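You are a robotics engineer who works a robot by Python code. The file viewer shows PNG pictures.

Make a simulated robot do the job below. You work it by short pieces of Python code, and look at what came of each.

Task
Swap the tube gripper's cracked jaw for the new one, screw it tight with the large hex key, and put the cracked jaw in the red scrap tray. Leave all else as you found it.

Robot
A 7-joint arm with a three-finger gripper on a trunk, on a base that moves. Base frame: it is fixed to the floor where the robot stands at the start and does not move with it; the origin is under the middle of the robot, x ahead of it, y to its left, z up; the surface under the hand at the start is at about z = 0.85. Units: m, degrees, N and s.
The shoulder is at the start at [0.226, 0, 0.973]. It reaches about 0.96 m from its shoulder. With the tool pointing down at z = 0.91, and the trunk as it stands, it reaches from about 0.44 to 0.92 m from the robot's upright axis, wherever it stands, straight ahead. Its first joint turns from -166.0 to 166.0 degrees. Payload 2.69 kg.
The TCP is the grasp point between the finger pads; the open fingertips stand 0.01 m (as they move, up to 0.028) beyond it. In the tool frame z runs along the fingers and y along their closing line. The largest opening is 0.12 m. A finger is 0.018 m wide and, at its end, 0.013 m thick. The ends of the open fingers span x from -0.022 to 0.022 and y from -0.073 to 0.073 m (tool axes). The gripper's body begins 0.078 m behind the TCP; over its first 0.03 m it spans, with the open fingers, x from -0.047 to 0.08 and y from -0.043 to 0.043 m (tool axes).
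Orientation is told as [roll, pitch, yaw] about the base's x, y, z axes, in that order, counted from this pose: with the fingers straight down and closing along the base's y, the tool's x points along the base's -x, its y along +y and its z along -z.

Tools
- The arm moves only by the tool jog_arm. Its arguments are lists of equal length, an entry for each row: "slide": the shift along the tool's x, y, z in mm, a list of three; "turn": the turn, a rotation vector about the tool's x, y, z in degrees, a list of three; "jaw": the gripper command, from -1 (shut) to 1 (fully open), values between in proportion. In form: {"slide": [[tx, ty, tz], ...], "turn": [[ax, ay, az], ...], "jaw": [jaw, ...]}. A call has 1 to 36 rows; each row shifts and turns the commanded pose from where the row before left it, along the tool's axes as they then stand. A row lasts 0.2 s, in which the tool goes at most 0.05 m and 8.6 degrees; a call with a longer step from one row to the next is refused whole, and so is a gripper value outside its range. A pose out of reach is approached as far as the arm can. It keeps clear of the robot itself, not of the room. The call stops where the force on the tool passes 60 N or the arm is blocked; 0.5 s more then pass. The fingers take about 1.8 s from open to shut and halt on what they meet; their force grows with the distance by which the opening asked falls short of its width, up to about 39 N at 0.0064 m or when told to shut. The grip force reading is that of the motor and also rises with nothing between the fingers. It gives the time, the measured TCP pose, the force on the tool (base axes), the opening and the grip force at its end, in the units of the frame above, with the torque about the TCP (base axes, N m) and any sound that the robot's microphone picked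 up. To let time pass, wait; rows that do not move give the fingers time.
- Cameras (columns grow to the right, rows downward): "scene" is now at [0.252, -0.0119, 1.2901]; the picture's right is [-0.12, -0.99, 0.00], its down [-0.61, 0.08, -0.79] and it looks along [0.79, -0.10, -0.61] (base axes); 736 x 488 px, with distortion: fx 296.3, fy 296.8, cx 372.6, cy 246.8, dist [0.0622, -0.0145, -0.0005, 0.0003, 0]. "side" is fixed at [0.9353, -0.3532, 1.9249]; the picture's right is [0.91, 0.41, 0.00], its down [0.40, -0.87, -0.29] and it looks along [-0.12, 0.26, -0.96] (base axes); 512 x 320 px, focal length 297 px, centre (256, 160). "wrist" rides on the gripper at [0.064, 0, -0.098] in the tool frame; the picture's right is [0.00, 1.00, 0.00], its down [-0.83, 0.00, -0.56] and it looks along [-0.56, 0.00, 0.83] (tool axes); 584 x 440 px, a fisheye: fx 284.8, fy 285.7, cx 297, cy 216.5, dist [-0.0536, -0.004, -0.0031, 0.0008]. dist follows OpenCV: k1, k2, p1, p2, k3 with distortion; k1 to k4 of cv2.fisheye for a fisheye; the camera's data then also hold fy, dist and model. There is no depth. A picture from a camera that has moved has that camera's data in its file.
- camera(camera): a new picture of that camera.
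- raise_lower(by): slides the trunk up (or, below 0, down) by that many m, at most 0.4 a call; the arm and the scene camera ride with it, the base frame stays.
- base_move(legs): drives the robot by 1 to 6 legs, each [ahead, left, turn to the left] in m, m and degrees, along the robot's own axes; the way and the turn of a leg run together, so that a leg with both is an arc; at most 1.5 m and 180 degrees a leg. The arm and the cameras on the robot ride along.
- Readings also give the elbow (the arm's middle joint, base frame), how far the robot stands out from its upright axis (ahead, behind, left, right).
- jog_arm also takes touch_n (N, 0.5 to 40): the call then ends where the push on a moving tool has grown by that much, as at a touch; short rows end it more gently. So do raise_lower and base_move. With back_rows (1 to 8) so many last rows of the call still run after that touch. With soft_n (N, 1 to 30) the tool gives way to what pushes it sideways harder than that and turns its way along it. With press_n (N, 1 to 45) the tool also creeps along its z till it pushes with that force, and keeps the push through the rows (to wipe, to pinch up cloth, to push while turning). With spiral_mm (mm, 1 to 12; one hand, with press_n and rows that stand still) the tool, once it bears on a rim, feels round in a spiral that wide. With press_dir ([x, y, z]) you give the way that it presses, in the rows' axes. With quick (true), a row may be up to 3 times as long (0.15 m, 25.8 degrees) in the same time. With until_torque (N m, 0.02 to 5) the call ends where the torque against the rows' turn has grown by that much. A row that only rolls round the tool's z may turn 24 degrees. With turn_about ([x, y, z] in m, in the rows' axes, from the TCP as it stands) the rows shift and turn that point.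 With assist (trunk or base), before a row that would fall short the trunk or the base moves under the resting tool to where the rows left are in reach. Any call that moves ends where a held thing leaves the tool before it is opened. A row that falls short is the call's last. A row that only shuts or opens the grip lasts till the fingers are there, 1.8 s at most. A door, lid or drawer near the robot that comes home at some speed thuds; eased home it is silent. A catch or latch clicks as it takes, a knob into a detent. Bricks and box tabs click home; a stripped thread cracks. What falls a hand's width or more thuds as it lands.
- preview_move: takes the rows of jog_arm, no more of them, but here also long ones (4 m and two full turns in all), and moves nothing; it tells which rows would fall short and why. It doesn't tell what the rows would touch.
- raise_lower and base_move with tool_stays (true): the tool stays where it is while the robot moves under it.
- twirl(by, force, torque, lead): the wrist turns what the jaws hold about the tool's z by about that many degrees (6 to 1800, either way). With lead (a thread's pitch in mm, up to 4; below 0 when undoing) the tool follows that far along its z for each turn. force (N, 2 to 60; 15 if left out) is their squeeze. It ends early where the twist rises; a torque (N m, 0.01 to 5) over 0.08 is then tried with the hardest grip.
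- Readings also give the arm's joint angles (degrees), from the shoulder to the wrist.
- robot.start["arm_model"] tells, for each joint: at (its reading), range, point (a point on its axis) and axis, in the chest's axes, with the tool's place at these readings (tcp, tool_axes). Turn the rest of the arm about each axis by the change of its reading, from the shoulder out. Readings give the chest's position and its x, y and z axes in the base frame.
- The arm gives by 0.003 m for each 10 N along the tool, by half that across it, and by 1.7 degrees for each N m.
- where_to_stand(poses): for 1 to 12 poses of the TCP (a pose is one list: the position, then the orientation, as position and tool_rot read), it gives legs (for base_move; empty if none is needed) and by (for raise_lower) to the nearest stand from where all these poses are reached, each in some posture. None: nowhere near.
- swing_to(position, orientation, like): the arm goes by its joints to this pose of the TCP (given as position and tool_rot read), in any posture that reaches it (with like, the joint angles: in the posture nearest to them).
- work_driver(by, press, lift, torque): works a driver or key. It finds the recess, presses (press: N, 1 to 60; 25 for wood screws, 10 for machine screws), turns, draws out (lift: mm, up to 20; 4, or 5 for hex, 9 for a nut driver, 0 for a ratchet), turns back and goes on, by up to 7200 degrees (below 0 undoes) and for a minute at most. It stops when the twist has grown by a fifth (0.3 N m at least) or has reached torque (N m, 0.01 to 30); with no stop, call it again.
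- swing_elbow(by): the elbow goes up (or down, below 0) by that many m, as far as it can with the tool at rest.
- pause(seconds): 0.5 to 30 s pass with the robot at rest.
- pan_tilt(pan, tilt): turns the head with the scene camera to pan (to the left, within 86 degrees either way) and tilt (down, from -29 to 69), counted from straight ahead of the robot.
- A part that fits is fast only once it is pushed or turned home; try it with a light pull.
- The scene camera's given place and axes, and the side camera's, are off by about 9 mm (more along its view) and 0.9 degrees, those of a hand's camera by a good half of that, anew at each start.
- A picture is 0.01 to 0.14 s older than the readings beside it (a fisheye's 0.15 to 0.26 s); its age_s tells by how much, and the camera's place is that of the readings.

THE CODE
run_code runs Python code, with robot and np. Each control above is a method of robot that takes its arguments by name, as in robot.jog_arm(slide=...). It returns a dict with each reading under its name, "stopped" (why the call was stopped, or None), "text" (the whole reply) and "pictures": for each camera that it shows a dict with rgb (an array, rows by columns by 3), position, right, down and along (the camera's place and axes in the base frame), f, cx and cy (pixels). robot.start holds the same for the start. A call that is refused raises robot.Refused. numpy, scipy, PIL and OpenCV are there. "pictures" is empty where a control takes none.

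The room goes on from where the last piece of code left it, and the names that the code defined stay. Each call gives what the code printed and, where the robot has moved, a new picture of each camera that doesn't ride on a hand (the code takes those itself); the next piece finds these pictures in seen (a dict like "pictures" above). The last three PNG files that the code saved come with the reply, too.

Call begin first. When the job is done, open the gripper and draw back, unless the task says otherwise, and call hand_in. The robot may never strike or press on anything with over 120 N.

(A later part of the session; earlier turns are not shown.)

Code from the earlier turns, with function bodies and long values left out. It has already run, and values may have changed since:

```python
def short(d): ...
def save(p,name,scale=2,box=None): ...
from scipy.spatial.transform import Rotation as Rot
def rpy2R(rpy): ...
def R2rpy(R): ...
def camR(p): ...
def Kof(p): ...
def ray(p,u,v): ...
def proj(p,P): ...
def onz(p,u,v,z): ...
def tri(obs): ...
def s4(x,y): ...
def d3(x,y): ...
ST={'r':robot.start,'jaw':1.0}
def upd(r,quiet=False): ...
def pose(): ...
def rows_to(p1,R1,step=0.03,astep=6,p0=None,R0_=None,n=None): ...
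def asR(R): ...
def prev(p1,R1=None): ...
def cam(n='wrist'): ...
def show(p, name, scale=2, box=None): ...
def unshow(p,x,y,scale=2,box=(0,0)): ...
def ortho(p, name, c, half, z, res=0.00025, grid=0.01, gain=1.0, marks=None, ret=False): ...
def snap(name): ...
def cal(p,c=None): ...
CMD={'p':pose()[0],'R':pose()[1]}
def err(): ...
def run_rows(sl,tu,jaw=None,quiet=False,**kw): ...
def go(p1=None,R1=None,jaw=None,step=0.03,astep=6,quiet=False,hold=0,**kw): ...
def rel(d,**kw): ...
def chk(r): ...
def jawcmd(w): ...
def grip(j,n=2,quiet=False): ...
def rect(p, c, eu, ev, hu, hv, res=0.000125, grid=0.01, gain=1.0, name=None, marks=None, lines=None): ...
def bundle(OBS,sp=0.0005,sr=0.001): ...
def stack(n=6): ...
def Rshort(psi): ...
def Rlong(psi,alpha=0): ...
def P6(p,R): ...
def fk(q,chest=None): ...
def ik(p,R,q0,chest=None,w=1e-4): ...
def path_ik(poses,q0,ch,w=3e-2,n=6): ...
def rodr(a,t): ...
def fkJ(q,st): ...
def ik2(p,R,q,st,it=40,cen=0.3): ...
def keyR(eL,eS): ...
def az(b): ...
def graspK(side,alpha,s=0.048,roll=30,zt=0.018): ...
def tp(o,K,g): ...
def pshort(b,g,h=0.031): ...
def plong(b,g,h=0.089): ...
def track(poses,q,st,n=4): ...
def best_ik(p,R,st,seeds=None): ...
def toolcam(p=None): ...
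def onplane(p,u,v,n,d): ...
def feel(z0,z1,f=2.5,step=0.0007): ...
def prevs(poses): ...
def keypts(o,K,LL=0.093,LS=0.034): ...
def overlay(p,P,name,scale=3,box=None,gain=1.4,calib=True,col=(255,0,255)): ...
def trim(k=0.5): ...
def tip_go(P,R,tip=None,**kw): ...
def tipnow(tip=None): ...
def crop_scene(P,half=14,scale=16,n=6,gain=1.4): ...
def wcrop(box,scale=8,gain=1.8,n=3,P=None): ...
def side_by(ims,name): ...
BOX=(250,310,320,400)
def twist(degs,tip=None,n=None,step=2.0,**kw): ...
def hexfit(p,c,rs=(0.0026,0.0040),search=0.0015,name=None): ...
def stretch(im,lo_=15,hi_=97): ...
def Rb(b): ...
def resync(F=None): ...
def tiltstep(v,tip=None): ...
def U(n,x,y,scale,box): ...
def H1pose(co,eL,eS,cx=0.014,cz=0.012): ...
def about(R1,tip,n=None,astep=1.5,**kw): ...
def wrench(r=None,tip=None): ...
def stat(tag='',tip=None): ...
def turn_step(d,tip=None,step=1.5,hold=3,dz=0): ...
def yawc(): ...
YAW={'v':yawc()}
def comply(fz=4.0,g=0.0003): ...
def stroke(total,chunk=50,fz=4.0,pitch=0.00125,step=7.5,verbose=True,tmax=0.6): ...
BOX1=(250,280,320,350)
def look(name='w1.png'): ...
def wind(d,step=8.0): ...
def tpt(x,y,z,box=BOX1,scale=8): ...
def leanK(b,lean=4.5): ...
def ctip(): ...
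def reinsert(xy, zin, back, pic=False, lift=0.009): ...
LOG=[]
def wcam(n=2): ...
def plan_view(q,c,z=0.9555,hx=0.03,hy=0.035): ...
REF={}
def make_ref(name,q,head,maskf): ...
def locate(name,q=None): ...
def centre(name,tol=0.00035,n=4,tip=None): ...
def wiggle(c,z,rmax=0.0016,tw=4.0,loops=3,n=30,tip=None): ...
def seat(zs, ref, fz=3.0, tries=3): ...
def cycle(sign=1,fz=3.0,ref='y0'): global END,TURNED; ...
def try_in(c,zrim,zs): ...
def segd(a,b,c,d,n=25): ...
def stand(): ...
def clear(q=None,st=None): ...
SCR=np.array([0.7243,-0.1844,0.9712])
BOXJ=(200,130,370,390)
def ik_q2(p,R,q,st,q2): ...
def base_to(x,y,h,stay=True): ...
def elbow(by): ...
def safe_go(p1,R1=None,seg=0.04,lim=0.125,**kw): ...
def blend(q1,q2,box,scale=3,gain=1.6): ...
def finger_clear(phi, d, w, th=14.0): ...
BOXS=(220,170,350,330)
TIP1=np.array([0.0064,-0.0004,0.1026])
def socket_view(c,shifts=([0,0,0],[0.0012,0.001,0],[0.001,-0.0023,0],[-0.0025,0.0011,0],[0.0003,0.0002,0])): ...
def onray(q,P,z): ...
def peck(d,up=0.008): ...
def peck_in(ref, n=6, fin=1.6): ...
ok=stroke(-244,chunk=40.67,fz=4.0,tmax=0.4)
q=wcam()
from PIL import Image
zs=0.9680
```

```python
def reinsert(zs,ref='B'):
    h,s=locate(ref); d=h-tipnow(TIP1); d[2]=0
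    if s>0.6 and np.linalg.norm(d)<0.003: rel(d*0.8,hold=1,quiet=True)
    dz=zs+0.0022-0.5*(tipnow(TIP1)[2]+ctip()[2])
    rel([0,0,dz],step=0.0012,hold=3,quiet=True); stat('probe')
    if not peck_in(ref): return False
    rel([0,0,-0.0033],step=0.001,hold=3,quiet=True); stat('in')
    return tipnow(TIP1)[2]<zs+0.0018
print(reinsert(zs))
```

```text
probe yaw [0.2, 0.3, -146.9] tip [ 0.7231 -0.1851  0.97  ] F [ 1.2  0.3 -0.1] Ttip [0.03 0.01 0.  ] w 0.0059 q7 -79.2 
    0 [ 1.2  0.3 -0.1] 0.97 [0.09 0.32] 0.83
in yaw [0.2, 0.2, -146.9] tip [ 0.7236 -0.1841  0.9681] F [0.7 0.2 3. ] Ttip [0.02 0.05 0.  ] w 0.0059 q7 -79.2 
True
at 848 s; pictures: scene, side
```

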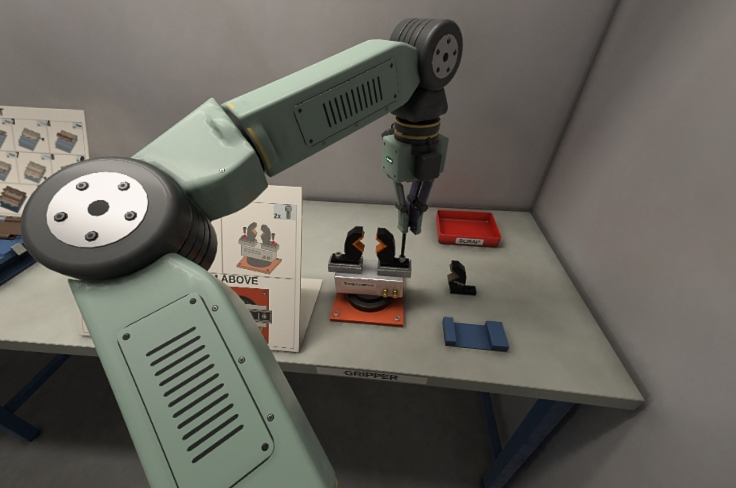

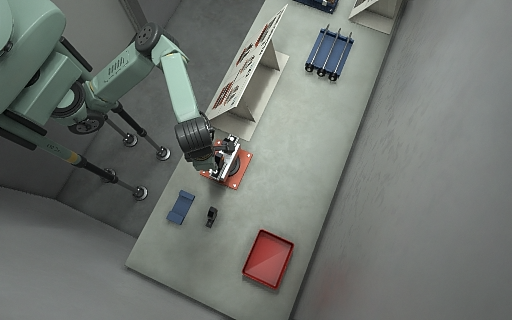

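```python
TIN=240
def cyc(chunk=30.5,tmax=0.3):
    global TIN,zs
    zz=[]; n=int(round(244/chunk)); y0=YAW['v']
    for j in range(n):
        ok=stroke(-244/n,chunk=chunk+1,fz=4.0,verbose=False,tmax=tmax); F,T=wrench()
        zz.append((round(YAW['v']),round(tipnow(TIP1)[2],4),round(T[2],2)))
        if not ok: print(zz); stat('halt'); return False
    print([(a,float(b),float(c)) for a,b,c in zz])
    TIN+=240; zs=np.mean([z[1] for z in zz])-0.0004
    turn_step(4); YAW['v']+=4; print('turned in',TIN,'zs',round(zs,4))
    chk(rel([0,0,0.009],step=0.002,quiet=True,hold=1)); stat('up')
    trim(0.6); wind(240); upd(robot.pause(seconds=0.5),True); trim(0.6)
    chk(tip_go([0.7240,-0.1844,zs+0.008],rpy2R([0,0,YAW['v']]),tip=TIP1,hold=2,quiet=True))
    return reinsert(zs)
for i in range(2):
    ok=cyc(); print(ok)
    if not ok: break
```

```text
[(182, 0.9683, 0.0), (152, 0.9679, 0.01), (122, 0.9683, 0.03), (91, 0.9685, -0.01), (60, 0.9679, -0.02), (30, 0.9677, 0.02), (0, 0.9675, 0.0), (-31, 0.9667, 0.01)]
turned in 480 zs 0.9675
up yaw [-0.1, 0.0, -26.9] tip [ 0.7246 -0.1831  0.9742] F [ 0.3 -0.7 -0.6] Ttip [ 0.04  0.   -0.  ] w 0.0059 q7 159.2 
probe yaw [0.2, 0.1, -147.1] tip [ 0.7229 -0.1843  0.9707] F [ 1.6 -0.4  0.4] Ttip [ 0.04  0.02 -0.  ] w 0.0059 q7 -78.5 
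    0 [ 1.6 -0.4  0.4] 0.9707 [-0.02 -0.15] 0.83
in yaw [0.0, 0.1, -147.1] tip [ 0.7228 -0.1855  0.9674] F [0.8 1.  2.7] Ttip [-0.01  0.02  0.01] w 0.0059 q7 -78.6 
True
[(182, 0.9679, 0.02), (152, 0.9666, -0.01), (122, 0.9661, 0.03), (91, 0.9673, 0.0), (60, 0.9665, -0.04), (30, 0.9675, -0.02), (0, 0.9664, 0.01), (-31, 0.9666, -0.03)]
turned in 720 zs 0.9665
up yaw [0.0, -0.1, -27.1] tip [ 0.7238 -0.183   0.9724] F [ 0.2 -0.5  0.4] Ttip [ 0.04  0.01 -0.02] w 0.0059 q7 158.5 
probe yaw [0.5, -0.2, -147.0] tip [ 0.724  -0.1853  0.9682] F [ 0.9  0.5 -0.2] Ttip [ 0.01 -0.03 -0.02] w 0.0059 q7 -79.0 
    0 [ 0.9  0.5 -0.2] 0.9682 [0.21 0.03] 0.84
in yaw [0.1, 0.0, -147.0] tip [ 0.7236 -0.184   0.9674] F [0.2 1.6 2.9] Ttip [-0.01  0.02 -0.01] w 0.0059 q7 -79.2 
True
at 903 s; pictures: scene, side
```

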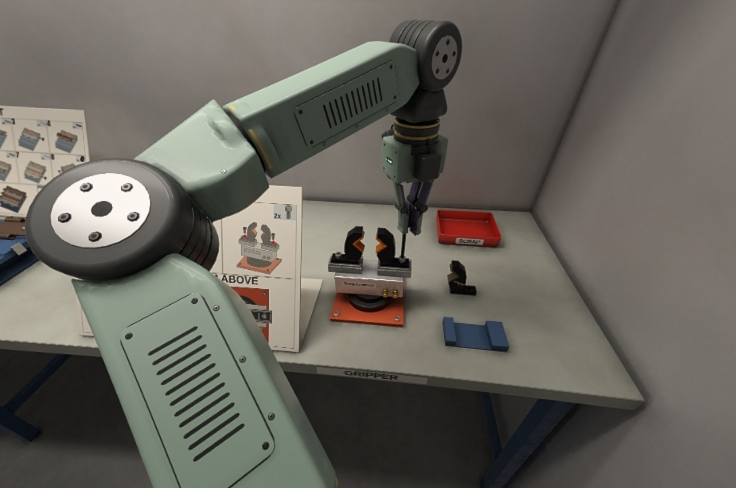

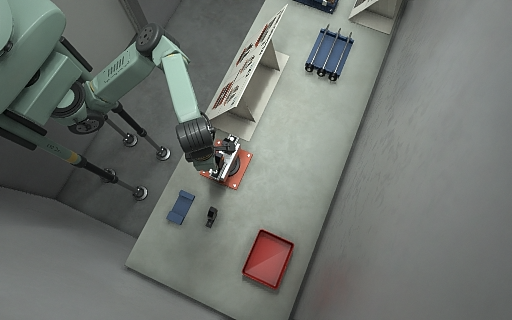

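```python
def slow_stroke(total,chunk=30.5,step=3.0,ut=0.2,fz=4.0):
    done=0; zz=[]
    while abs(total-done)>1e-6:
        d=np.sign(total)*min(chunk,abs(total-done)); c=comply(fz)+[0,0,0.00125*d/360]
        up=CMD['R'].T@np.array([0,0,1.]); k=max(1,int(np.ceil(abs(d)/step)))
        sl=[];Rc=CMD['R'].copy()
        for i in range(k):
            sl.append((Rc.T@c*1000/k).tolist()); Rc=Rc@Rot.from_rotvec(np.radians(up*d/k)).as_matrix()
        r=run_rows(sl+[[0,0,0]]*3,[(up*d/k).tolist()]*k+[[0,0,0]]*3,turn_about=list(map(float,TIP1)),quiet=True,until_torque=ut)
        F,T=wrench()
        if r['bad']:
            y=r['tool_rot'][2]; YAW['v']=YAW['v']+((y-YAW['v']+180)%360-180)
            print(zz); print(r['text']); stat('stopped'); return False,zz
        done+=d; YAW['v']+=d; zz.append((round(YAW['v']),float(round(tipnow(TIP1)[2],4)),float(round(T[2],2))))
        if abs(T[2])>0.25 or np.linalg.norm(F[:2])>10: print(zz); stat('halt'); return False,zz
    print(zz); return True,zz
def cyc2():
    global TIN,zs
    ok,zz=slow_stroke(-244)
    if not ok: return False
    TIN+=240; zs=np.mean([z[1] for z in zz])-0.0004
    turn_step(4); YAW['v']+=4; print('turned in',TIN,'zs',round(zs,4))
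    chk(rel([0,0,0.009],step=0.002,quiet=True,hold=1)); stat('up')
    trim(0.6); wind(240); upd(robot.pause(seconds=0.5),True); trim(0.6)
    chk(tip_go([0.7240,-0.1844,zs+0.008],rpy2R([0,0,YAW['v']]),tip=TIP1,hold=2,quiet=True))
    return reinsert(zs)
for i in range(2):
    ok=cyc2(); print(ok)
    if not ok: break
```

```text
[(182, 0.9657, 0.01), (152, 0.9665, 0.02), (122, 0.9662, 0.0), (91, 0.9658, 0.03), (60, 0.966, 0.01), (30, 0.9651, 0.0), (0, 0.9657, 0.01), (-31, 0.9658, 0.04)]
turned in 960 zs 0.9654
up yaw [-0.2, 0.2, -26.8] tip [ 0.7238 -0.1832  0.974 ] F [-1.3 -0.2  0.6] Ttip [ 0.01 -0.15  0.04] w 0.0059 q7 159.2 
probe yaw [0.1, 0.0, -146.9] tip [ 0.7238 -0.1849  0.9684] F [ 0.3 -0.3 -0.4] Ttip [ 0.03 -0.02  0.06] w 0.0059 q7 -78.9 
    0 [ 0.3 -0.3 -0.4] 0.9684 [-0.06 -0.33] 0.81
in yaw [0.1, 0.1, -146.8] tip [ 0.7236 -0.1855  0.9649] F [ 0.4 -0.4  4.4] Ttip [ 0.05  0.04 -0.02] w 0.0059 q7 -79.0 
True
[(182, 0.9649, 0.02), (152, 0.9643, 0.04), (122, 0.9651, 0.03), (91, 0.9646, 0.01), (60, 0.9643, 0.01), (30, 0.9651, -0.01), (0, 0.9642, 0.02), (-31, 0.9647, 0.02)]
turned in 1200 zs 0.9642
up yaw [-0.3, 0.1, -26.7] tip [ 0.723  -0.184   0.9718] F [ 0.2 -0.2 -0.7] Ttip [0.06 0.03 0.02] w 0.0059 q7 158.6 
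probe yaw [0.4, -0.1, -146.9] tip [ 0.7241 -0.1843  0.9664] F [ 1.3 -0.8  0.1] Ttip [ 0.   -0.02  0.02] w 0.0059 q7 -78.4 
    0 [ 1.3 -0.8  0.1] 0.9664 [-0.2  -0.29] 0.82
in yaw [0.5, -0.1, -146.8] tip [ 0.7238 -0.1851  0.9642] F [ 0.4 -1.9  2.7] Ttip [0.01 0.   0.  ] w 0.0059 q7 -78.4 
True
at 979 s; pictures: scene, side
```

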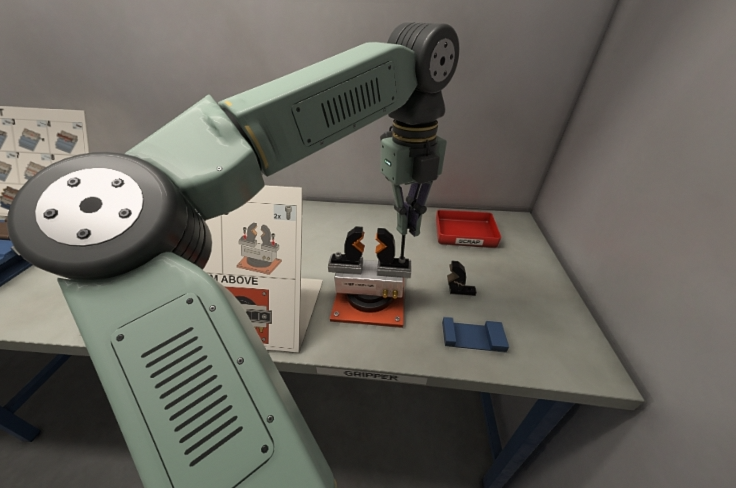

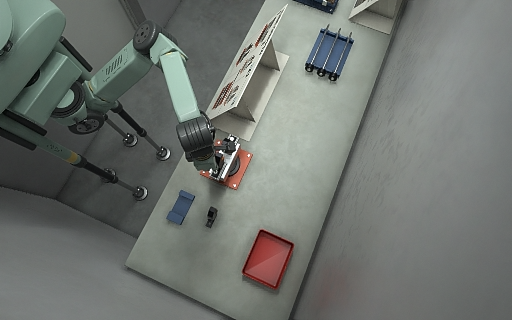

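```python
ok,zz=slow_stroke(-244,step=2.0,ut=0.18)
print(ok,YAW)
```

```text
STOP stopped in row 16: the torque grew by the amount asked; the commanded pose is now the measured one
[(182, 0.9642, 0.02), (152, 0.964, 0.03), (122, 0.9639, 0.02), (91, 0.9647, 0.01), (60, 0.9645, 0.04)]
time_s: 1005.3
position: [0.7285, -0.1806, 1.0666]
tool_rot: [-0.5, -0.2, 32.8]
wrist_force: [0.4, -1.1, -0.2]
torque: [-0.02, -0.03, 0.05]
gripper_width: 0.0059
grasp_force: 38.3
joint angles: [-52.6, 109.9, 67.5, 91.6, 68.2, 110.0, 99.9]
elbow: [0.476, 0.0454, 1.1634]
joints allow a turn about the tool's z of: [70.0, -280.0]
trunk travel left (down, up): [-0.606, 0.007]
robot x, y, heading: [0.0225, -0.1972, -0.6]
stands out: [0.757, 0.306, 0.313, 0.306]
chest position: [0.1482, -0.1996, 1.0276]
chest axes: [[1.0, -0.0062, 0.0], [0.0062, 1.0, 0.0], [0.0, 0.0, 1.0]]
head pan, tilt: [7.9, 38.1]
stopped in row 16: the torque grew by the amount asked; the commanded pose is now the measured one
stopped yaw [-0.5, -0.2, 32.8] tip [ 0.7241 -0.185   0.964 ] F [ 0.4 -1.1 -0.2] Ttip [0.09 0.01 0.04] w 0.0059 q7 99.9 
False {'v': np.float64(32.80000000000001)}
at 1005 s; pictures: scene, side
```

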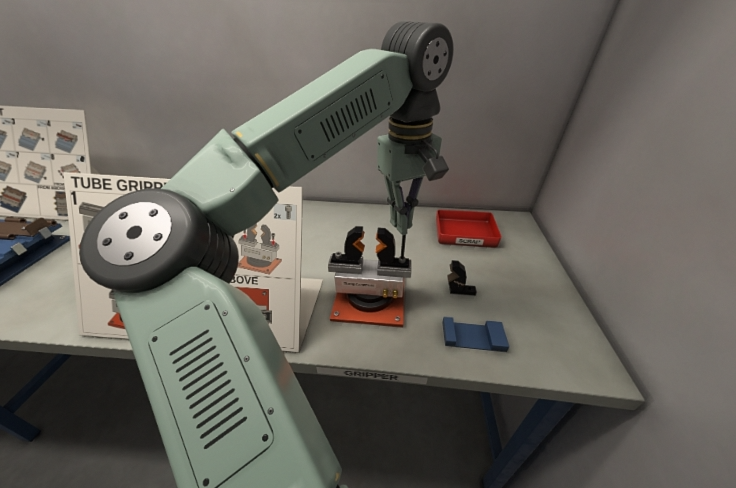

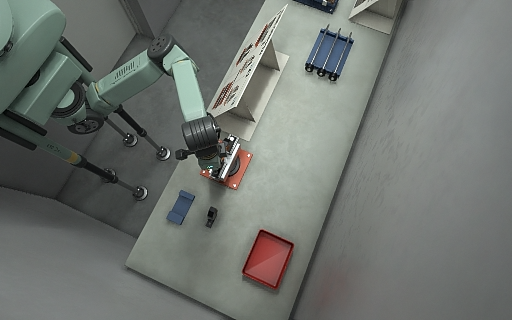

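```python
rel([0,0,-0.0015],step=0.001,hold=3,quiet=True); stat('press')
TLOG=[]
for i in range(12):
    r=turn_step(-2,step=1.0,hold=3); YAW['v']-=2; F,T=wrench()
    TLOG.append((r['tool_rot'][2],T[2])); print(r['tool_rot'],F.round(1),T.round(2),r['gripper_width'],tipnow(TIP1).round(4),[r[k] for k in r if 'sound' in k or 'hear' in k])
    if abs(T[2])>0.55 or r['bad'] or np.linalg.norm(F[:2])>10: break
```

```text
press yaw [-0.4, -0.2, 32.9] tip [ 0.7239 -0.1849  0.964 ] F [0.4 0.  2.8] Ttip [-0.03  0.01  0.06] w 0.0059 q7 99.8 
[-0.5, 0.1, 31.2] [ 0.  -2.3  2.1] [ 0.23 -0.12  0.23] 0.0059 [ 0.7245 -0.1849  0.9639] []
[-0.6, -0.1, 29.2] [ 0.8 -2.3  2.6] [0.13 0.08 0.25] 0.0059 [ 0.7247 -0.1852  0.9639] []
[-0.5, -0.2, 27.3] [ 0.8 -1.3  3.1] [0.03 0.06 0.22] 0.0059 [ 0.7255 -0.1846  0.9636] []
[-0.4, 0.0, 25.1] [ 0.3 -2.2  2.4] [ 0.13 -0.11  0.3 ] 0.0059 [ 0.7254 -0.1844  0.9636] []
[-0.5, -0.2, 23.3] [ 0.8 -2.   3. ] [0.06 0.05 0.3 ] 0.0059 [ 0.7256 -0.1847  0.9636] []
[-0.3, 0.0, 20.8] [ 0.3 -2.6  2.6] [ 0.19 -0.14  0.25] 0.0059 [ 0.7252 -0.1843  0.9627] []
[-0.7, -0.1, 19.1] [ 0.5 -2.3  3.4] [ 0.16 -0.01  0.31] 0.0059 [ 0.7253 -0.1848  0.9627] []
[-0.7, -0.1, 17.5] [ 0.6 -2.8  3. ] [ 0.18 -0.06  0.3 ] 0.0059 [ 0.7252 -0.1847  0.9627] []
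[-0.4, -0.1, 15.2] [ 0.4 -1.9  3.2] [0.02 0.02 0.27] 0.0059 [ 0.7248 -0.1852  0.9639] []
[-0.3, -0.1, 13.1] [ 0.4 -2.3  3.3] [ 0.08 -0.    0.29] 0.0059 [ 0.7248 -0.185   0.9639] []
[-0.4, -0.1, 11.3] [ 0.8 -1.9  3.1] [0.04 0.06 0.35] 0.0059 [ 0.7247 -0.1853  0.9639] []
[-0.4, -0.1, 9.1] [ 1.2 -1.9  3. ] [0.07 0.08 0.36] 0.0059 [ 0.7255 -0.1857  0.9642] []
at 1020 s; pictures: scene, side
```

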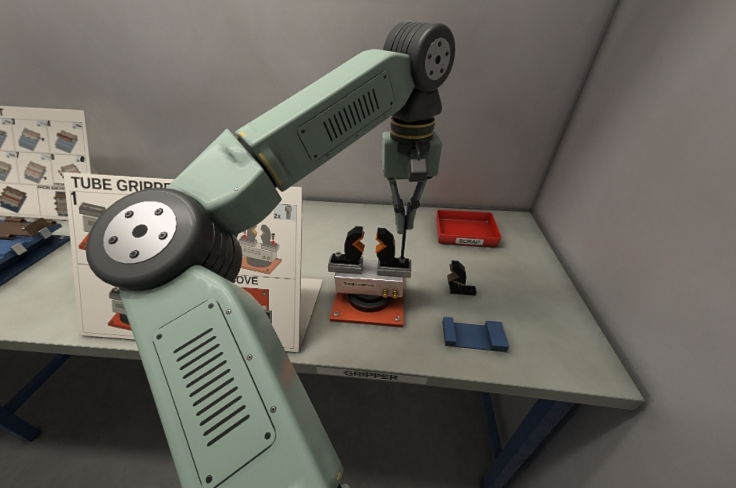

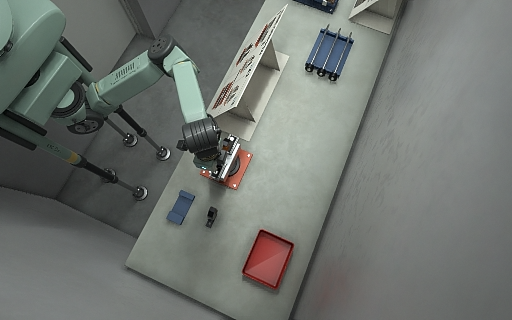

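```python
def tight_steps(n,d=3,tmax=0.7,fz=5.0):
    for i in range(n):
        c=comply(fz,g=0.00015); up=CMD['R'].T@np.array([0,0,1.]); k=2
        r=run_rows([(CMD['R'].T@c*1000/k).tolist()]*k+[[0,0,0]]*3,[(-up*d/k).tolist()]*k+[[0,0,0]]*3,turn_about=list(map(float,TIP1)),quiet=True)
        YAW['v']-=d; F,T=wrench()
        TLOG.append((r['tool_rot'][2],T[2])); snd=[r[k] for k in r if 'sound' in k or 'hear' in k]
        print(round(YAW['v'],1),r['tool_rot'],F.round(1),T.round(2),r['gripper_width'],tipnow(TIP1).round(4),snd)
        if abs(T[2])>tmax or r['bad'] or np.linalg.norm(F[:2])>10 or snd or abs(r['gripper_width']-0.0059)>0.0008: print('halt'); return False
    return True
tight_steps(12)
```

```text
5.8 [-0.3, -0.3, 6.2] [ 1.  -1.5  5.1] [0.08 0.08 0.38] 0.0059 [ 0.7257 -0.1857  0.9642] []
2.8 [-0.5, 0.2, 3.3] [-2.3 -1.   4.6] [ 0.07 -0.37  0.39] 0.0059 [ 0.7239 -0.1864  0.9635] []
-0.2 [-0.5, 0.1, 0.5] [-0.1 -1.2  3.4] [-0.1  -0.05  0.39] 0.0065 [ 0.7239 -0.1864  0.9635] []
-3.2 [-0.6, 0.2, -2.6] [-1.5 -2.4  4.6] [ 0.11 -0.26  0.37] 0.0065 [ 0.7237 -0.1864  0.9635] []
-6.2 [-0.6, 0.1, -5.5] [ 0.1 -0.6  5. ] [ 0.   -0.05  0.44] 0.0065 [ 0.7237 -0.1857  0.9638] []
-9.2 [-0.7, 0.0, -8.4] [ 0.3 -1.2  5.2] [0.07 0.04 0.43] 0.0065 [ 0.7236 -0.1857  0.9638] []
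-12.2 [-0.6, 0.1, -11.4] [ 0.  -0.5  7.7] [-0.02  0.    0.49] 0.0065 [ 0.7245 -0.1854  0.9642] []
-15.2 [-0.6, 0.1, -14.6] [-0.1 -0.5  5.2] [ 0.03 -0.01  0.41] 0.0065 [ 0.7244 -0.1853  0.9642] []
-18.2 [-0.7, 0.1, -17.3] [ 0.3 -0.8  5.2] [ 0.   -0.    0.46] 0.0065 [ 0.7244 -0.1865  0.9641] []
-21.2 [-0.9, 0.0, -20.5] [ 0.4 -0.6  5.3] [ 0.04 -0.02  0.51] 0.0065 [ 0.7243 -0.1866  0.9641] []
-24.2 [-0.7, 0.1, -23.5] [ 0.  -0.2  3.5] [-0.05  0.03  0.48] 0.0065 [ 0.7255 -0.1858  0.9647] []
-27.2 [-0.8, 0.2, -26.5] [-0.6  0.4  5.1] [-0.21 -0.12  0.51] 0.0065 [ 0.7252 -0.1859  0.9647] []
at 1033 s; pictures: scene, side
```

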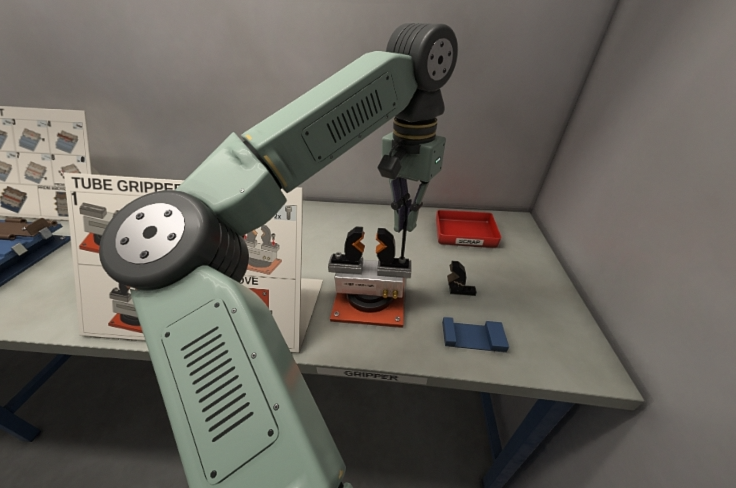

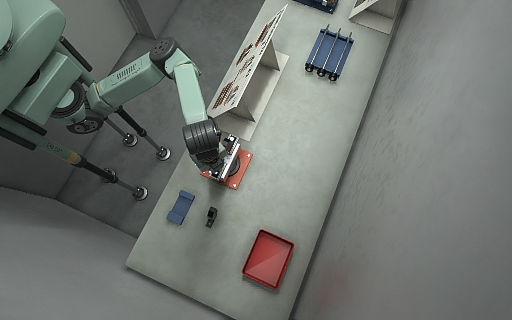

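```python
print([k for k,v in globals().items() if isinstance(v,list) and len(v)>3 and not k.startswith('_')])
print(LOG)
q=wcam(); Image.fromarray(q['rgb']).resize((1168,880)).save('w.png')
for i in range(8):
    r=turn_step(2,step=1.0,hold=3); YAW['v']+=2; F,T=wrench()
    print(round(YAW['v'],1),r['tool_rot'],F.round(1),T.round(2),r['gripper_width'],tipnow(TIP1).round(4))
```

```text
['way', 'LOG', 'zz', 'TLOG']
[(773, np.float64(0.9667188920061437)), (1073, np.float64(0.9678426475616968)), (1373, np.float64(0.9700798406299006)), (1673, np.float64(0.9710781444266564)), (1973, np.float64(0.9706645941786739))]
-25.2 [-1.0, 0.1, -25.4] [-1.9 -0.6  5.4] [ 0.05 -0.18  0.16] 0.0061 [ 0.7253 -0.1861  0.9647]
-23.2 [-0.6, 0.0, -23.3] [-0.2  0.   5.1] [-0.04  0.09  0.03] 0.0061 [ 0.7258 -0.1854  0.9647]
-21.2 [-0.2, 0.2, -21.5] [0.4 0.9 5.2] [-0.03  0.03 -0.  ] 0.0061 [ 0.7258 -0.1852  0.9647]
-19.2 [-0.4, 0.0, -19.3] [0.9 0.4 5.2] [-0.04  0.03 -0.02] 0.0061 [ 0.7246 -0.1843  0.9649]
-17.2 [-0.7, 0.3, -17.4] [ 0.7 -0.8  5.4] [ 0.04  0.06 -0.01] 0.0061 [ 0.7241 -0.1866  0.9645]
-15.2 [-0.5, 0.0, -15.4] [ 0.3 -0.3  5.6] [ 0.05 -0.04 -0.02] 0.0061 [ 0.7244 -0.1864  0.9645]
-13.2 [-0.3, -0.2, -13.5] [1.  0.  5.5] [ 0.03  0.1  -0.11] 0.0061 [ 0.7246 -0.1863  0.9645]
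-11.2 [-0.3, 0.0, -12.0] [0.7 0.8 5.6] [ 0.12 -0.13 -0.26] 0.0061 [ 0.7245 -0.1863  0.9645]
at 1042 s; pictures: scene, side, w.png
```

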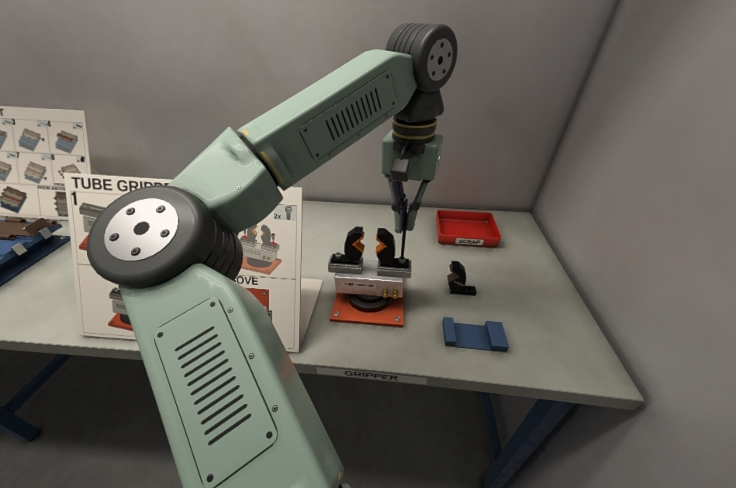

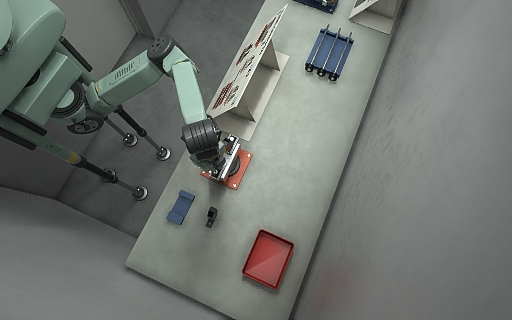

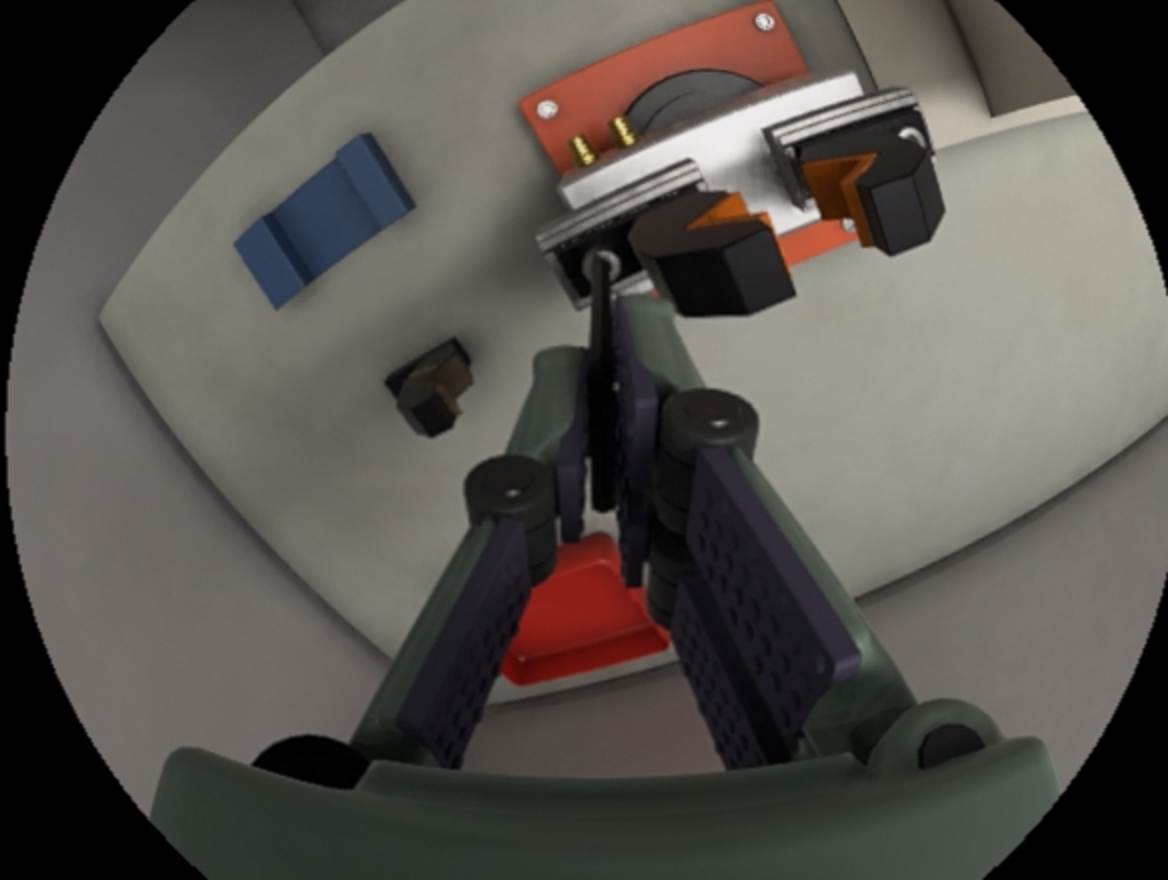

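```python
for i in range(4):
    r=turn_step(1.5,step=0.75,hold=4); YAW['v']+=1.5; F,T=wrench()
    print(round(YAW['v'],1),r['tool_rot'],F.round(1),T.round(2),r['gripper_width'],tipnow(TIP1).round(4))
```

```text
-9.7 [-0.1, -0.1, -10.7] [0.9 0.6 5.7] [ 0.19 -0.1  -0.31] 0.0065 [ 0.7247 -0.186   0.9645]
-8.2 [-0.2, -0.1, -9.4] [0.9 0.4 5.5] [ 0.24 -0.11 -0.36] 0.0065 [ 0.725  -0.1858  0.9635]
-6.7 [0.0, -0.2, -7.8] [1.2 0.  5.3] [ 0.26 -0.06 -0.35] 0.0065 [ 0.7252 -0.1856  0.9635]
-5.2 [-0.2, -0.1, -6.4] [0.6 0.2 5.2] [ 0.23 -0.12 -0.32] 0.0065 [ 0.7249 -0.1859  0.9635]
at 1047 s; pictures: scene, side
```

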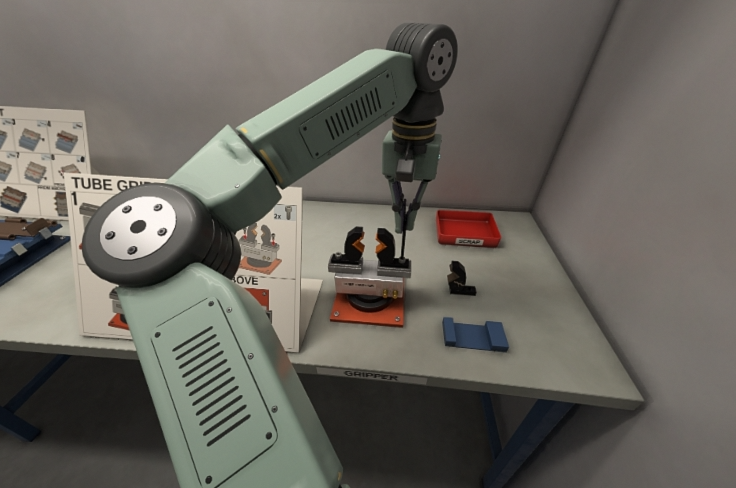

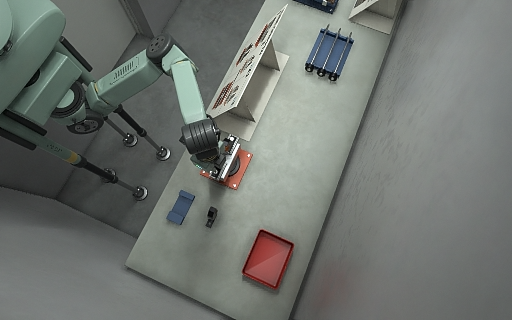

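```python
turn_step(-12,step=2,hold=2); YAW['v']-=12
tight_steps(4,d=2.5)
turn_step(7,step=1.5,hold=3); YAW['v']+=7; stat('neutral')
zs=0.9640
chk(rel([0,0,0.009],step=0.002,quiet=True,hold=1)); stat('up')
trim(0.6); wind(180); upd(robot.pause(seconds=0.5),True); trim(0.6)
chk(tip_go([0.7240,-0.1844,zs+0.008],rpy2R([0,0,YAW['v']]),tip=TIP1,hold=2,quiet=True)); stat('above')
q=wcam()
for n in ['B','R','y0','J']: print(n,locate(n,q))
Image.fromarray(q['rgb']).resize((1168,880)).save('w.png')
```

```text
-19.7 [-0.6, 0.3, -19.8] [-0.7  0.4  4.9] [ 0.02 -0.09  0.06] 0.006 [ 0.7235 -0.1843  0.9652] []
-22.2 [-0.6, 0.1, -21.4] [ 0.1 -0.5  5.2] [ 0.01 -0.03  0.34] 0.006 [ 0.7244 -0.1862  0.965 ] []
-24.7 [-0.8, -0.2, -24.0] [ 0.9 -0.8  3.7] [0.03 0.09 0.49] 0.0063 [ 0.7252 -0.1864  0.9643] []
-27.2 [-0.6, 0.4, -26.4] [-1.6 -0.3  5.2] [-0.07  0.14  0.52] 0.0063 [ 0.7242 -0.1862  0.9645] []
neutral yaw [-0.6, -0.1, -20.4] tip [ 0.7244 -0.1866  0.9642] F [ 0.9 -0.8  5.2] Ttip [ 0.05  0.05 -0.03] w 0.0061 q7 152.7 
up yaw [-0.6, 0.0, -20.3] tip [ 0.7232 -0.186   0.9704] F [0.2 0.4 0.5] Ttip [-0.08  0.01 -0.01] w 0.0061 q7 152.9 
above yaw [-0.1, 0.2, 159.8] tip [ 0.7239 -0.1852  0.9715] F [-0.4  0.2 -0.5] Ttip [-0.02 -0.01 -0.01] w 0.0061 q7 -25.2 
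B (array([ 0.7242, -0.1855,  0.9742]), 0.7735745310783386)
R (array([ 0.7243, -0.1852,  0.9765]), 0.6484470367431641)
y0 (array([ 0.7233, -0.1846,  0.9749]), 0.3218182325363159)
J (array([ 0.7233, -0.187 ,  0.9644]), 0.5995728969573975)
at 1062 s; pictures: scene, side, w.png
```

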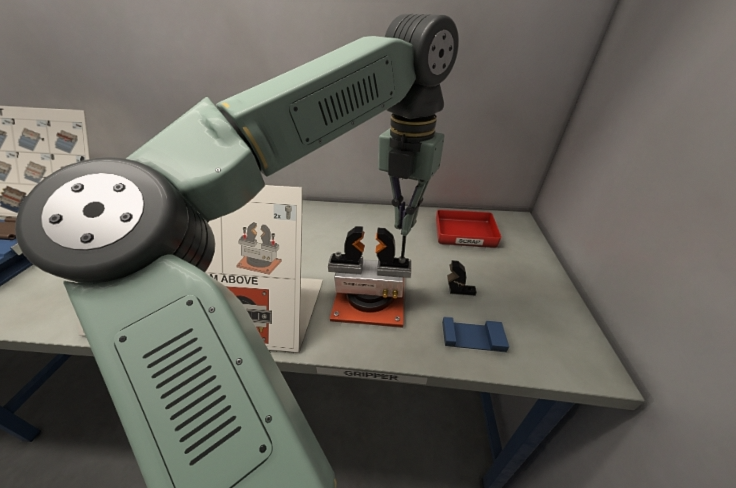

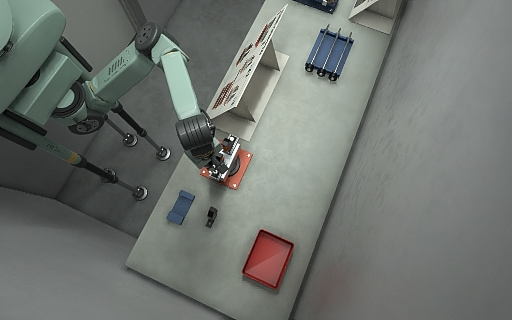

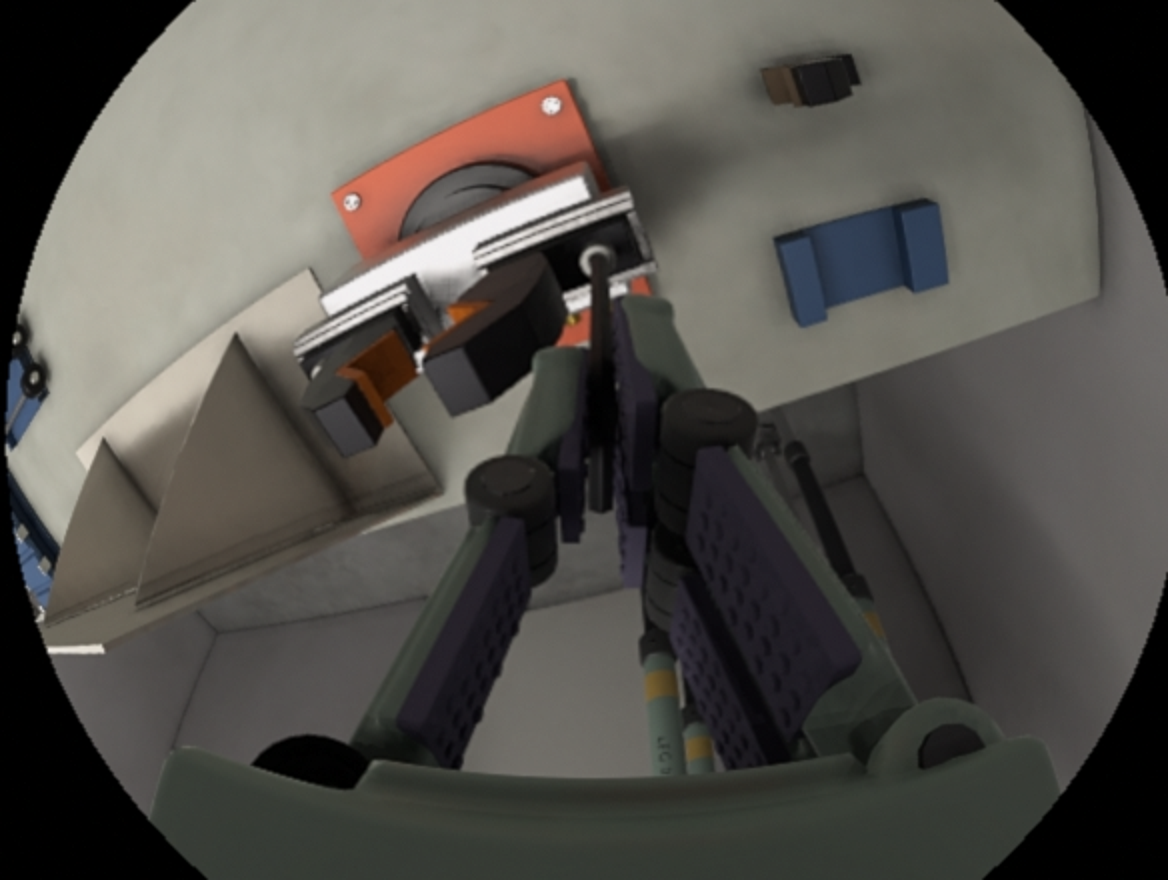

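```python
print(reinsert(0.9640))
```

```text
probe yaw [0.1, -0.2, 159.8] tip [ 0.7252 -0.1851  0.9686] F [0.2 0.  4.5] Ttip [ 0.02  0.07 -0.03] w 0.0061 q7 -25.2 
    0 [0.2 0.  4.5] 0.9686 [-0.94  1.02] 0.76
    1 [ 0.1 -0.4 -0.3] 0.9653 [ 0.39 -0.65] 0.77
in yaw [0.2, -0.2, 159.8] tip [ 0.7243 -0.1855  0.965 ] F [ 0.3 -0.1  1.1] Ttip [-0.01 -0.02  0.01] w 0.0061 q7 -25.3 
True
at 1068 s; pictures: scene, side
```

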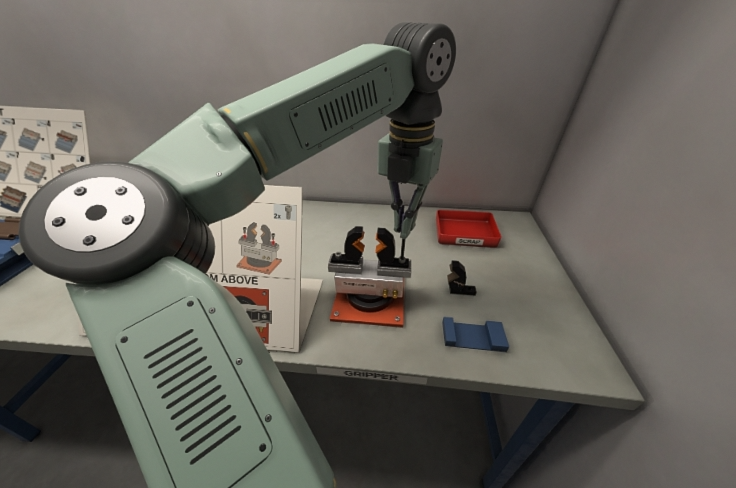

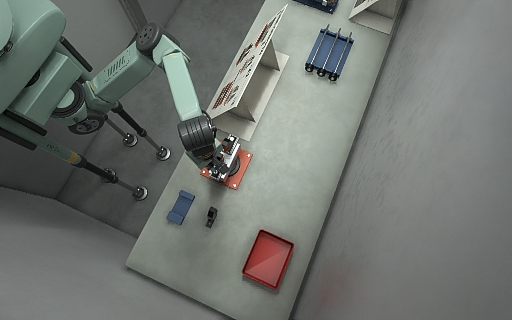

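```python
rel([0,0,-0.0015],step=0.001,hold=3,quiet=True); stat('press')
tight_steps(15,d=3,tmax=0.74,fz=6.0)
```

```text
press yaw [0.1, -0.1, 159.8] tip [ 0.7243 -0.1855  0.9649] F [ 0.2 -0.1  4.4] Ttip [ 0.03  0.01 -0.02] w 0.0061 q7 -25.3 
156.8 [0.2, 0.2, 156.9] [-0.1 -0.7  4.8] [ 0.02 -0.02  0.01] 0.0061 [ 0.7231 -0.1851  0.9632] []
153.8 [0.2, 0.1, 154.8] [ 0.2 -2.2  6.9] [ 0.33 -0.    0.39] 0.0061 [ 0.7232 -0.1849  0.9632] []
150.8 [-0.1, 0.0, 151.9] [ 0.8 -0.7  6.5] [ 0.18 -0.05  0.53] 0.0066 [ 0.7233 -0.1847  0.9632] []
147.8 [0.0, 0.1, 148.9] [ 1.5 -2.1  6. ] [0.37 0.03 0.55] 0.0066 [ 0.7243 -0.1851  0.9631] []
144.8 [-0.4, -0.2, 146.3] [-0.6  1.2  6.4] [ 0.01 -0.08  0.55] 0.0066 [ 0.7243 -0.1847  0.9631] []
141.8 [-0.2, -0.1, 143.3] [-0.2 -0.1  6.3] [ 0.26 -0.02  0.55] 0.0066 [ 0.7242 -0.1848  0.9631] []
138.8 [-0.3, 0.0, 140.2] [-0.2 -0.1  6.4] [0.24 0.01 0.6 ] 0.0066 [ 0.7245 -0.1849  0.9631] []
135.8 [0.0, -0.2, 137.0] [-1.5 -0.8  6.7] [ 0.33 -0.23  0.58] 0.0066 [ 0.7248 -0.1833  0.9637] []
132.8 [-0.2, -0.1, 134.2] [0.5 0.6 6.4] [ 0.19 -0.07  0.58] 0.0066 [ 0.7249 -0.1834  0.9637] []
129.8 [-0.2, -0.1, 131.3] [ 0.3 -0.   6.7] [ 0.28 -0.11  0.62] 0.0066 [ 0.7249 -0.1834  0.9637] []
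126.8 [-0.2, 0.0, 128.3] [-0.  -0.4  4.3] [ 0.18 -0.19  0.67] 0.0066 [ 0.7252 -0.1836  0.9637] []
123.8 [-0.2, -0.2, 125.2] [-1.3  0.5  6.3] [ 0.08 -0.25  0.62] 0.0066 [ 0.7259 -0.1838  0.9635] []
120.8 [-0.4, -0.1, 122.3] [-0.   0.2  6.4] [ 0.11 -0.21  0.68] 0.0066 [ 0.726  -0.1838  0.9635] []
117.8 [-0.4, -0.1, 119.3] [0.6 0.1 6.6] [ 0.14 -0.11  0.73] 0.0066 [ 0.7259 -0.1837  0.9635] []
114.8 [-0.5, -0.2, 116.4] [0.2 0.8 6.9] [ 0.06 -0.18  0.72] 0.0066 [ 0.726  -0.1836  0.9635] []
at 1086 s; pictures: scene, side
```

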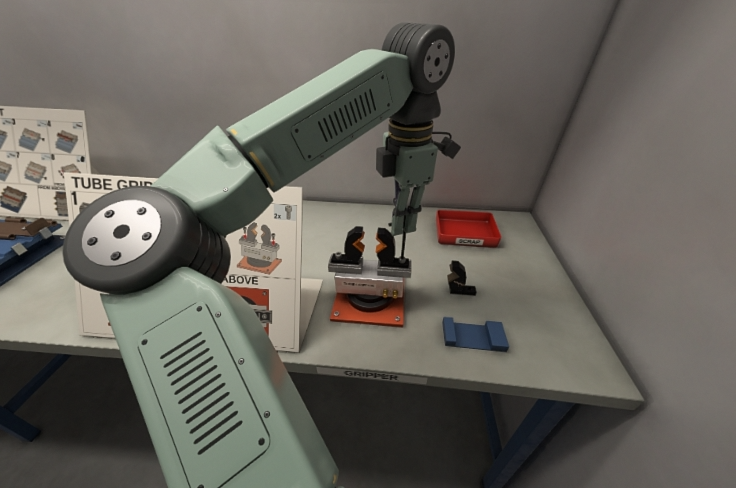

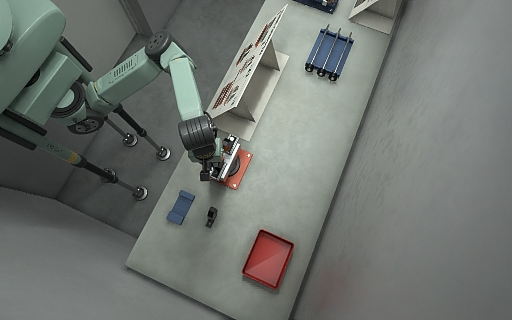

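```python
print(ST['r']['text'])
turn_step(7,step=1.5,hold=3); YAW['v']+=7; stat('neutral')
c=comply(1.5); rel(c,hold=3,quiet=True); stat('light')
b=YAW['v']; print('b',b)
for ln in (1.5,3.0,4.0):
    eL,eS=leanK(b,ln); R1=H1pose(np.zeros(3),eL,eS)[1]
    about(R1,TIP1,quiet=True); stat('lean %.1f'%ln)
    F,T=wrench()
    if np.linalg.norm(T[:2])>0.3 or np.linalg.norm(F[:2])>4: break
```

```text
time_s: 1086.2
position: [0.7222, -0.1788, 1.0661]
tool_rot: [-0.5, -0.2, 116.4]
wrist_force: [0.0, 1.5, 7.2]
mean force: [0.16, 0.83, 6.87]
torque: [0.11, -0.22, 0.72]
gripper_width: 0.0066
grasp_force: 38.1
joint angles: [-53.9, 111.0, 68.1, 93.3, 67.0, 109.3, 16.0]
elbow: [0.4704, 0.0466, 1.17]
joints allow a turn about the tool's z of: [150.0, -190.0]
trunk travel left (down, up): [-0.606, 0.007]
robot x, y, heading: [0.0226, -0.1972, -0.6]
stands out: [0.749, 0.306, 0.317, 0.306]
chest position: [0.1469, -0.1999, 1.0292]
chest axes: [[1.0, -0.0063, 0.0005], [0.0063, 1.0, -0.0001], [-0.0005, 0.0001, 1.0]]
head pan, tilt: [7.9, 38.1]
neutral yaw [0.1, -0.1, 121.7] tip [ 0.7252 -0.1843  0.9634] F [0.2 1.1 6.6] Ttip [-0.06  0.01  0.01] w 0.006 q7 11.0 
light yaw [0.2, 0.2, 121.8] tip [ 0.7245 -0.1841  0.9638] F [ 0.8 -0.5  4.5] Ttip [0.05 0.01 0.02] w 0.006 q7 11.0 
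b 121.80000000000001
lean 1.5 yaw [0.0, 1.3, 121.8] tip [ 0.7228 -0.1839  0.9638] F [0.6 0.3 2.4] Ttip [0.05 0.01 0.02] w 0.006 q7 10.9 
lean 3.0 yaw [0.2, 3.0, 122.0] tip [ 0.7242 -0.1841  0.9631] F [ 0.8 -1.   2.4] Ttip [0.11 0.1  0.11] w 0.006 q7 10.9 
lean 4.0 yaw [0.1, 4.1, 122.1] tip [ 0.7249 -0.1838  0.9642] F [ 1.5 -1.   5.4] Ttip [0.27 0.24 0.19] w 0.006 q7 10.8
at 1092 s; pictures: scene, side
```

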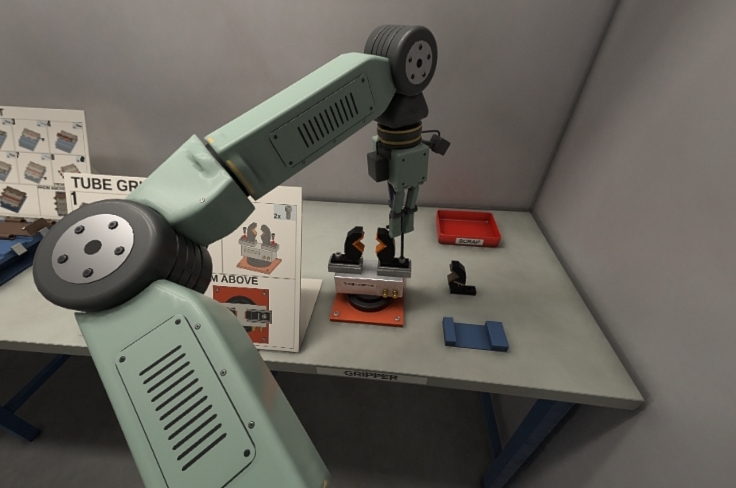

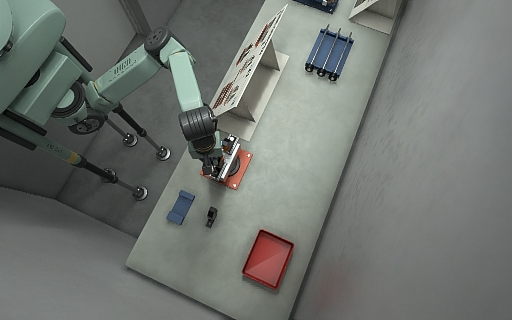

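```python
eL,eS=leanK(b+1.5,2.5); about(H1pose(np.zeros(3),eL,eS)[1],TIP1,quiet=True); stat('lean 2.5')
print(BOX,BOX1,BOXJ,BOXS)
```

```text
lean 2.5 yaw [0.1, 2.6, 123.4] tip [ 0.7246 -0.1839  0.9639] F [ 1.1 -0.   2.8] Ttip [-0.    0.02  0.01] w 0.006 q7 9.5 
(250, 310, 320, 400) (250, 280, 320, 350) (200, 130, 370, 390) (220, 170, 350, 330)
at 1093 s; pictures: scene, side
```

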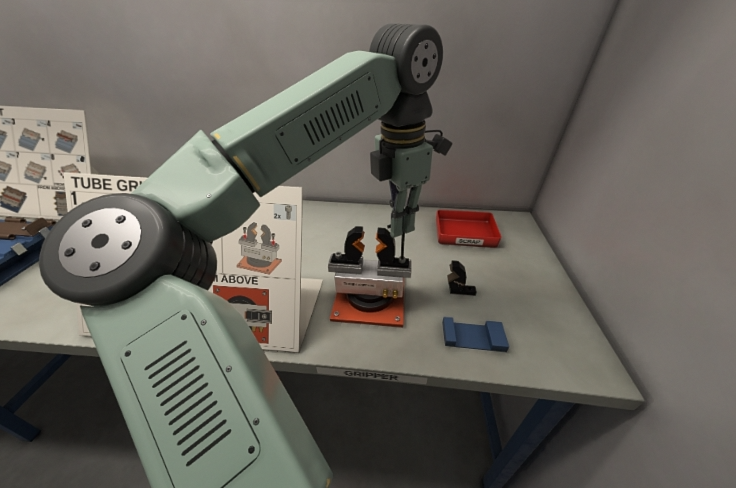

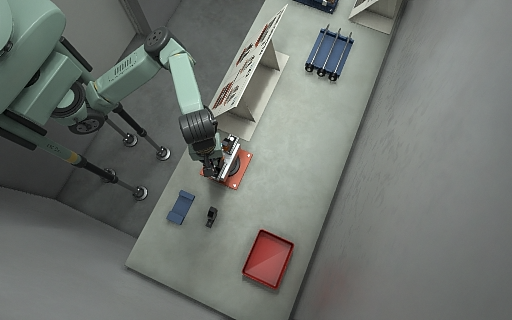

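```python
a=wcrop((220,130,350,380),scale=3,gain=1.4)
KEYST=dict(cmd=(CMD['p'].copy(),CMD['R'].copy()),meas=pose())
grip(jawcmd(0.014),3); stat('open')
bb=wcrop((220,130,350,380),scale=3,gain=1.4)
side_by([a,bb,crop_scene(SCR+[0,0,0.02],half=24,scale=10)],'w1.png')
```

```text
t 1093.5 pos [0.7182, -0.1746, 1.0651] rot [0.2, 2.7, 123.3] F [1.0, 0.2, 0.5] T [0.0, 0.0, -0.01] w 0.0139 g 0.1  
open yaw [0.2, 2.7, 123.3] tip [ 0.7244 -0.184   0.9629] F [ 0.4 -0.1  0.7] Ttip [ 0.02  0.04 -0.01] w 0.0139 q7 9.5
at 1094 s; pictures: scene, side, w1.png
```

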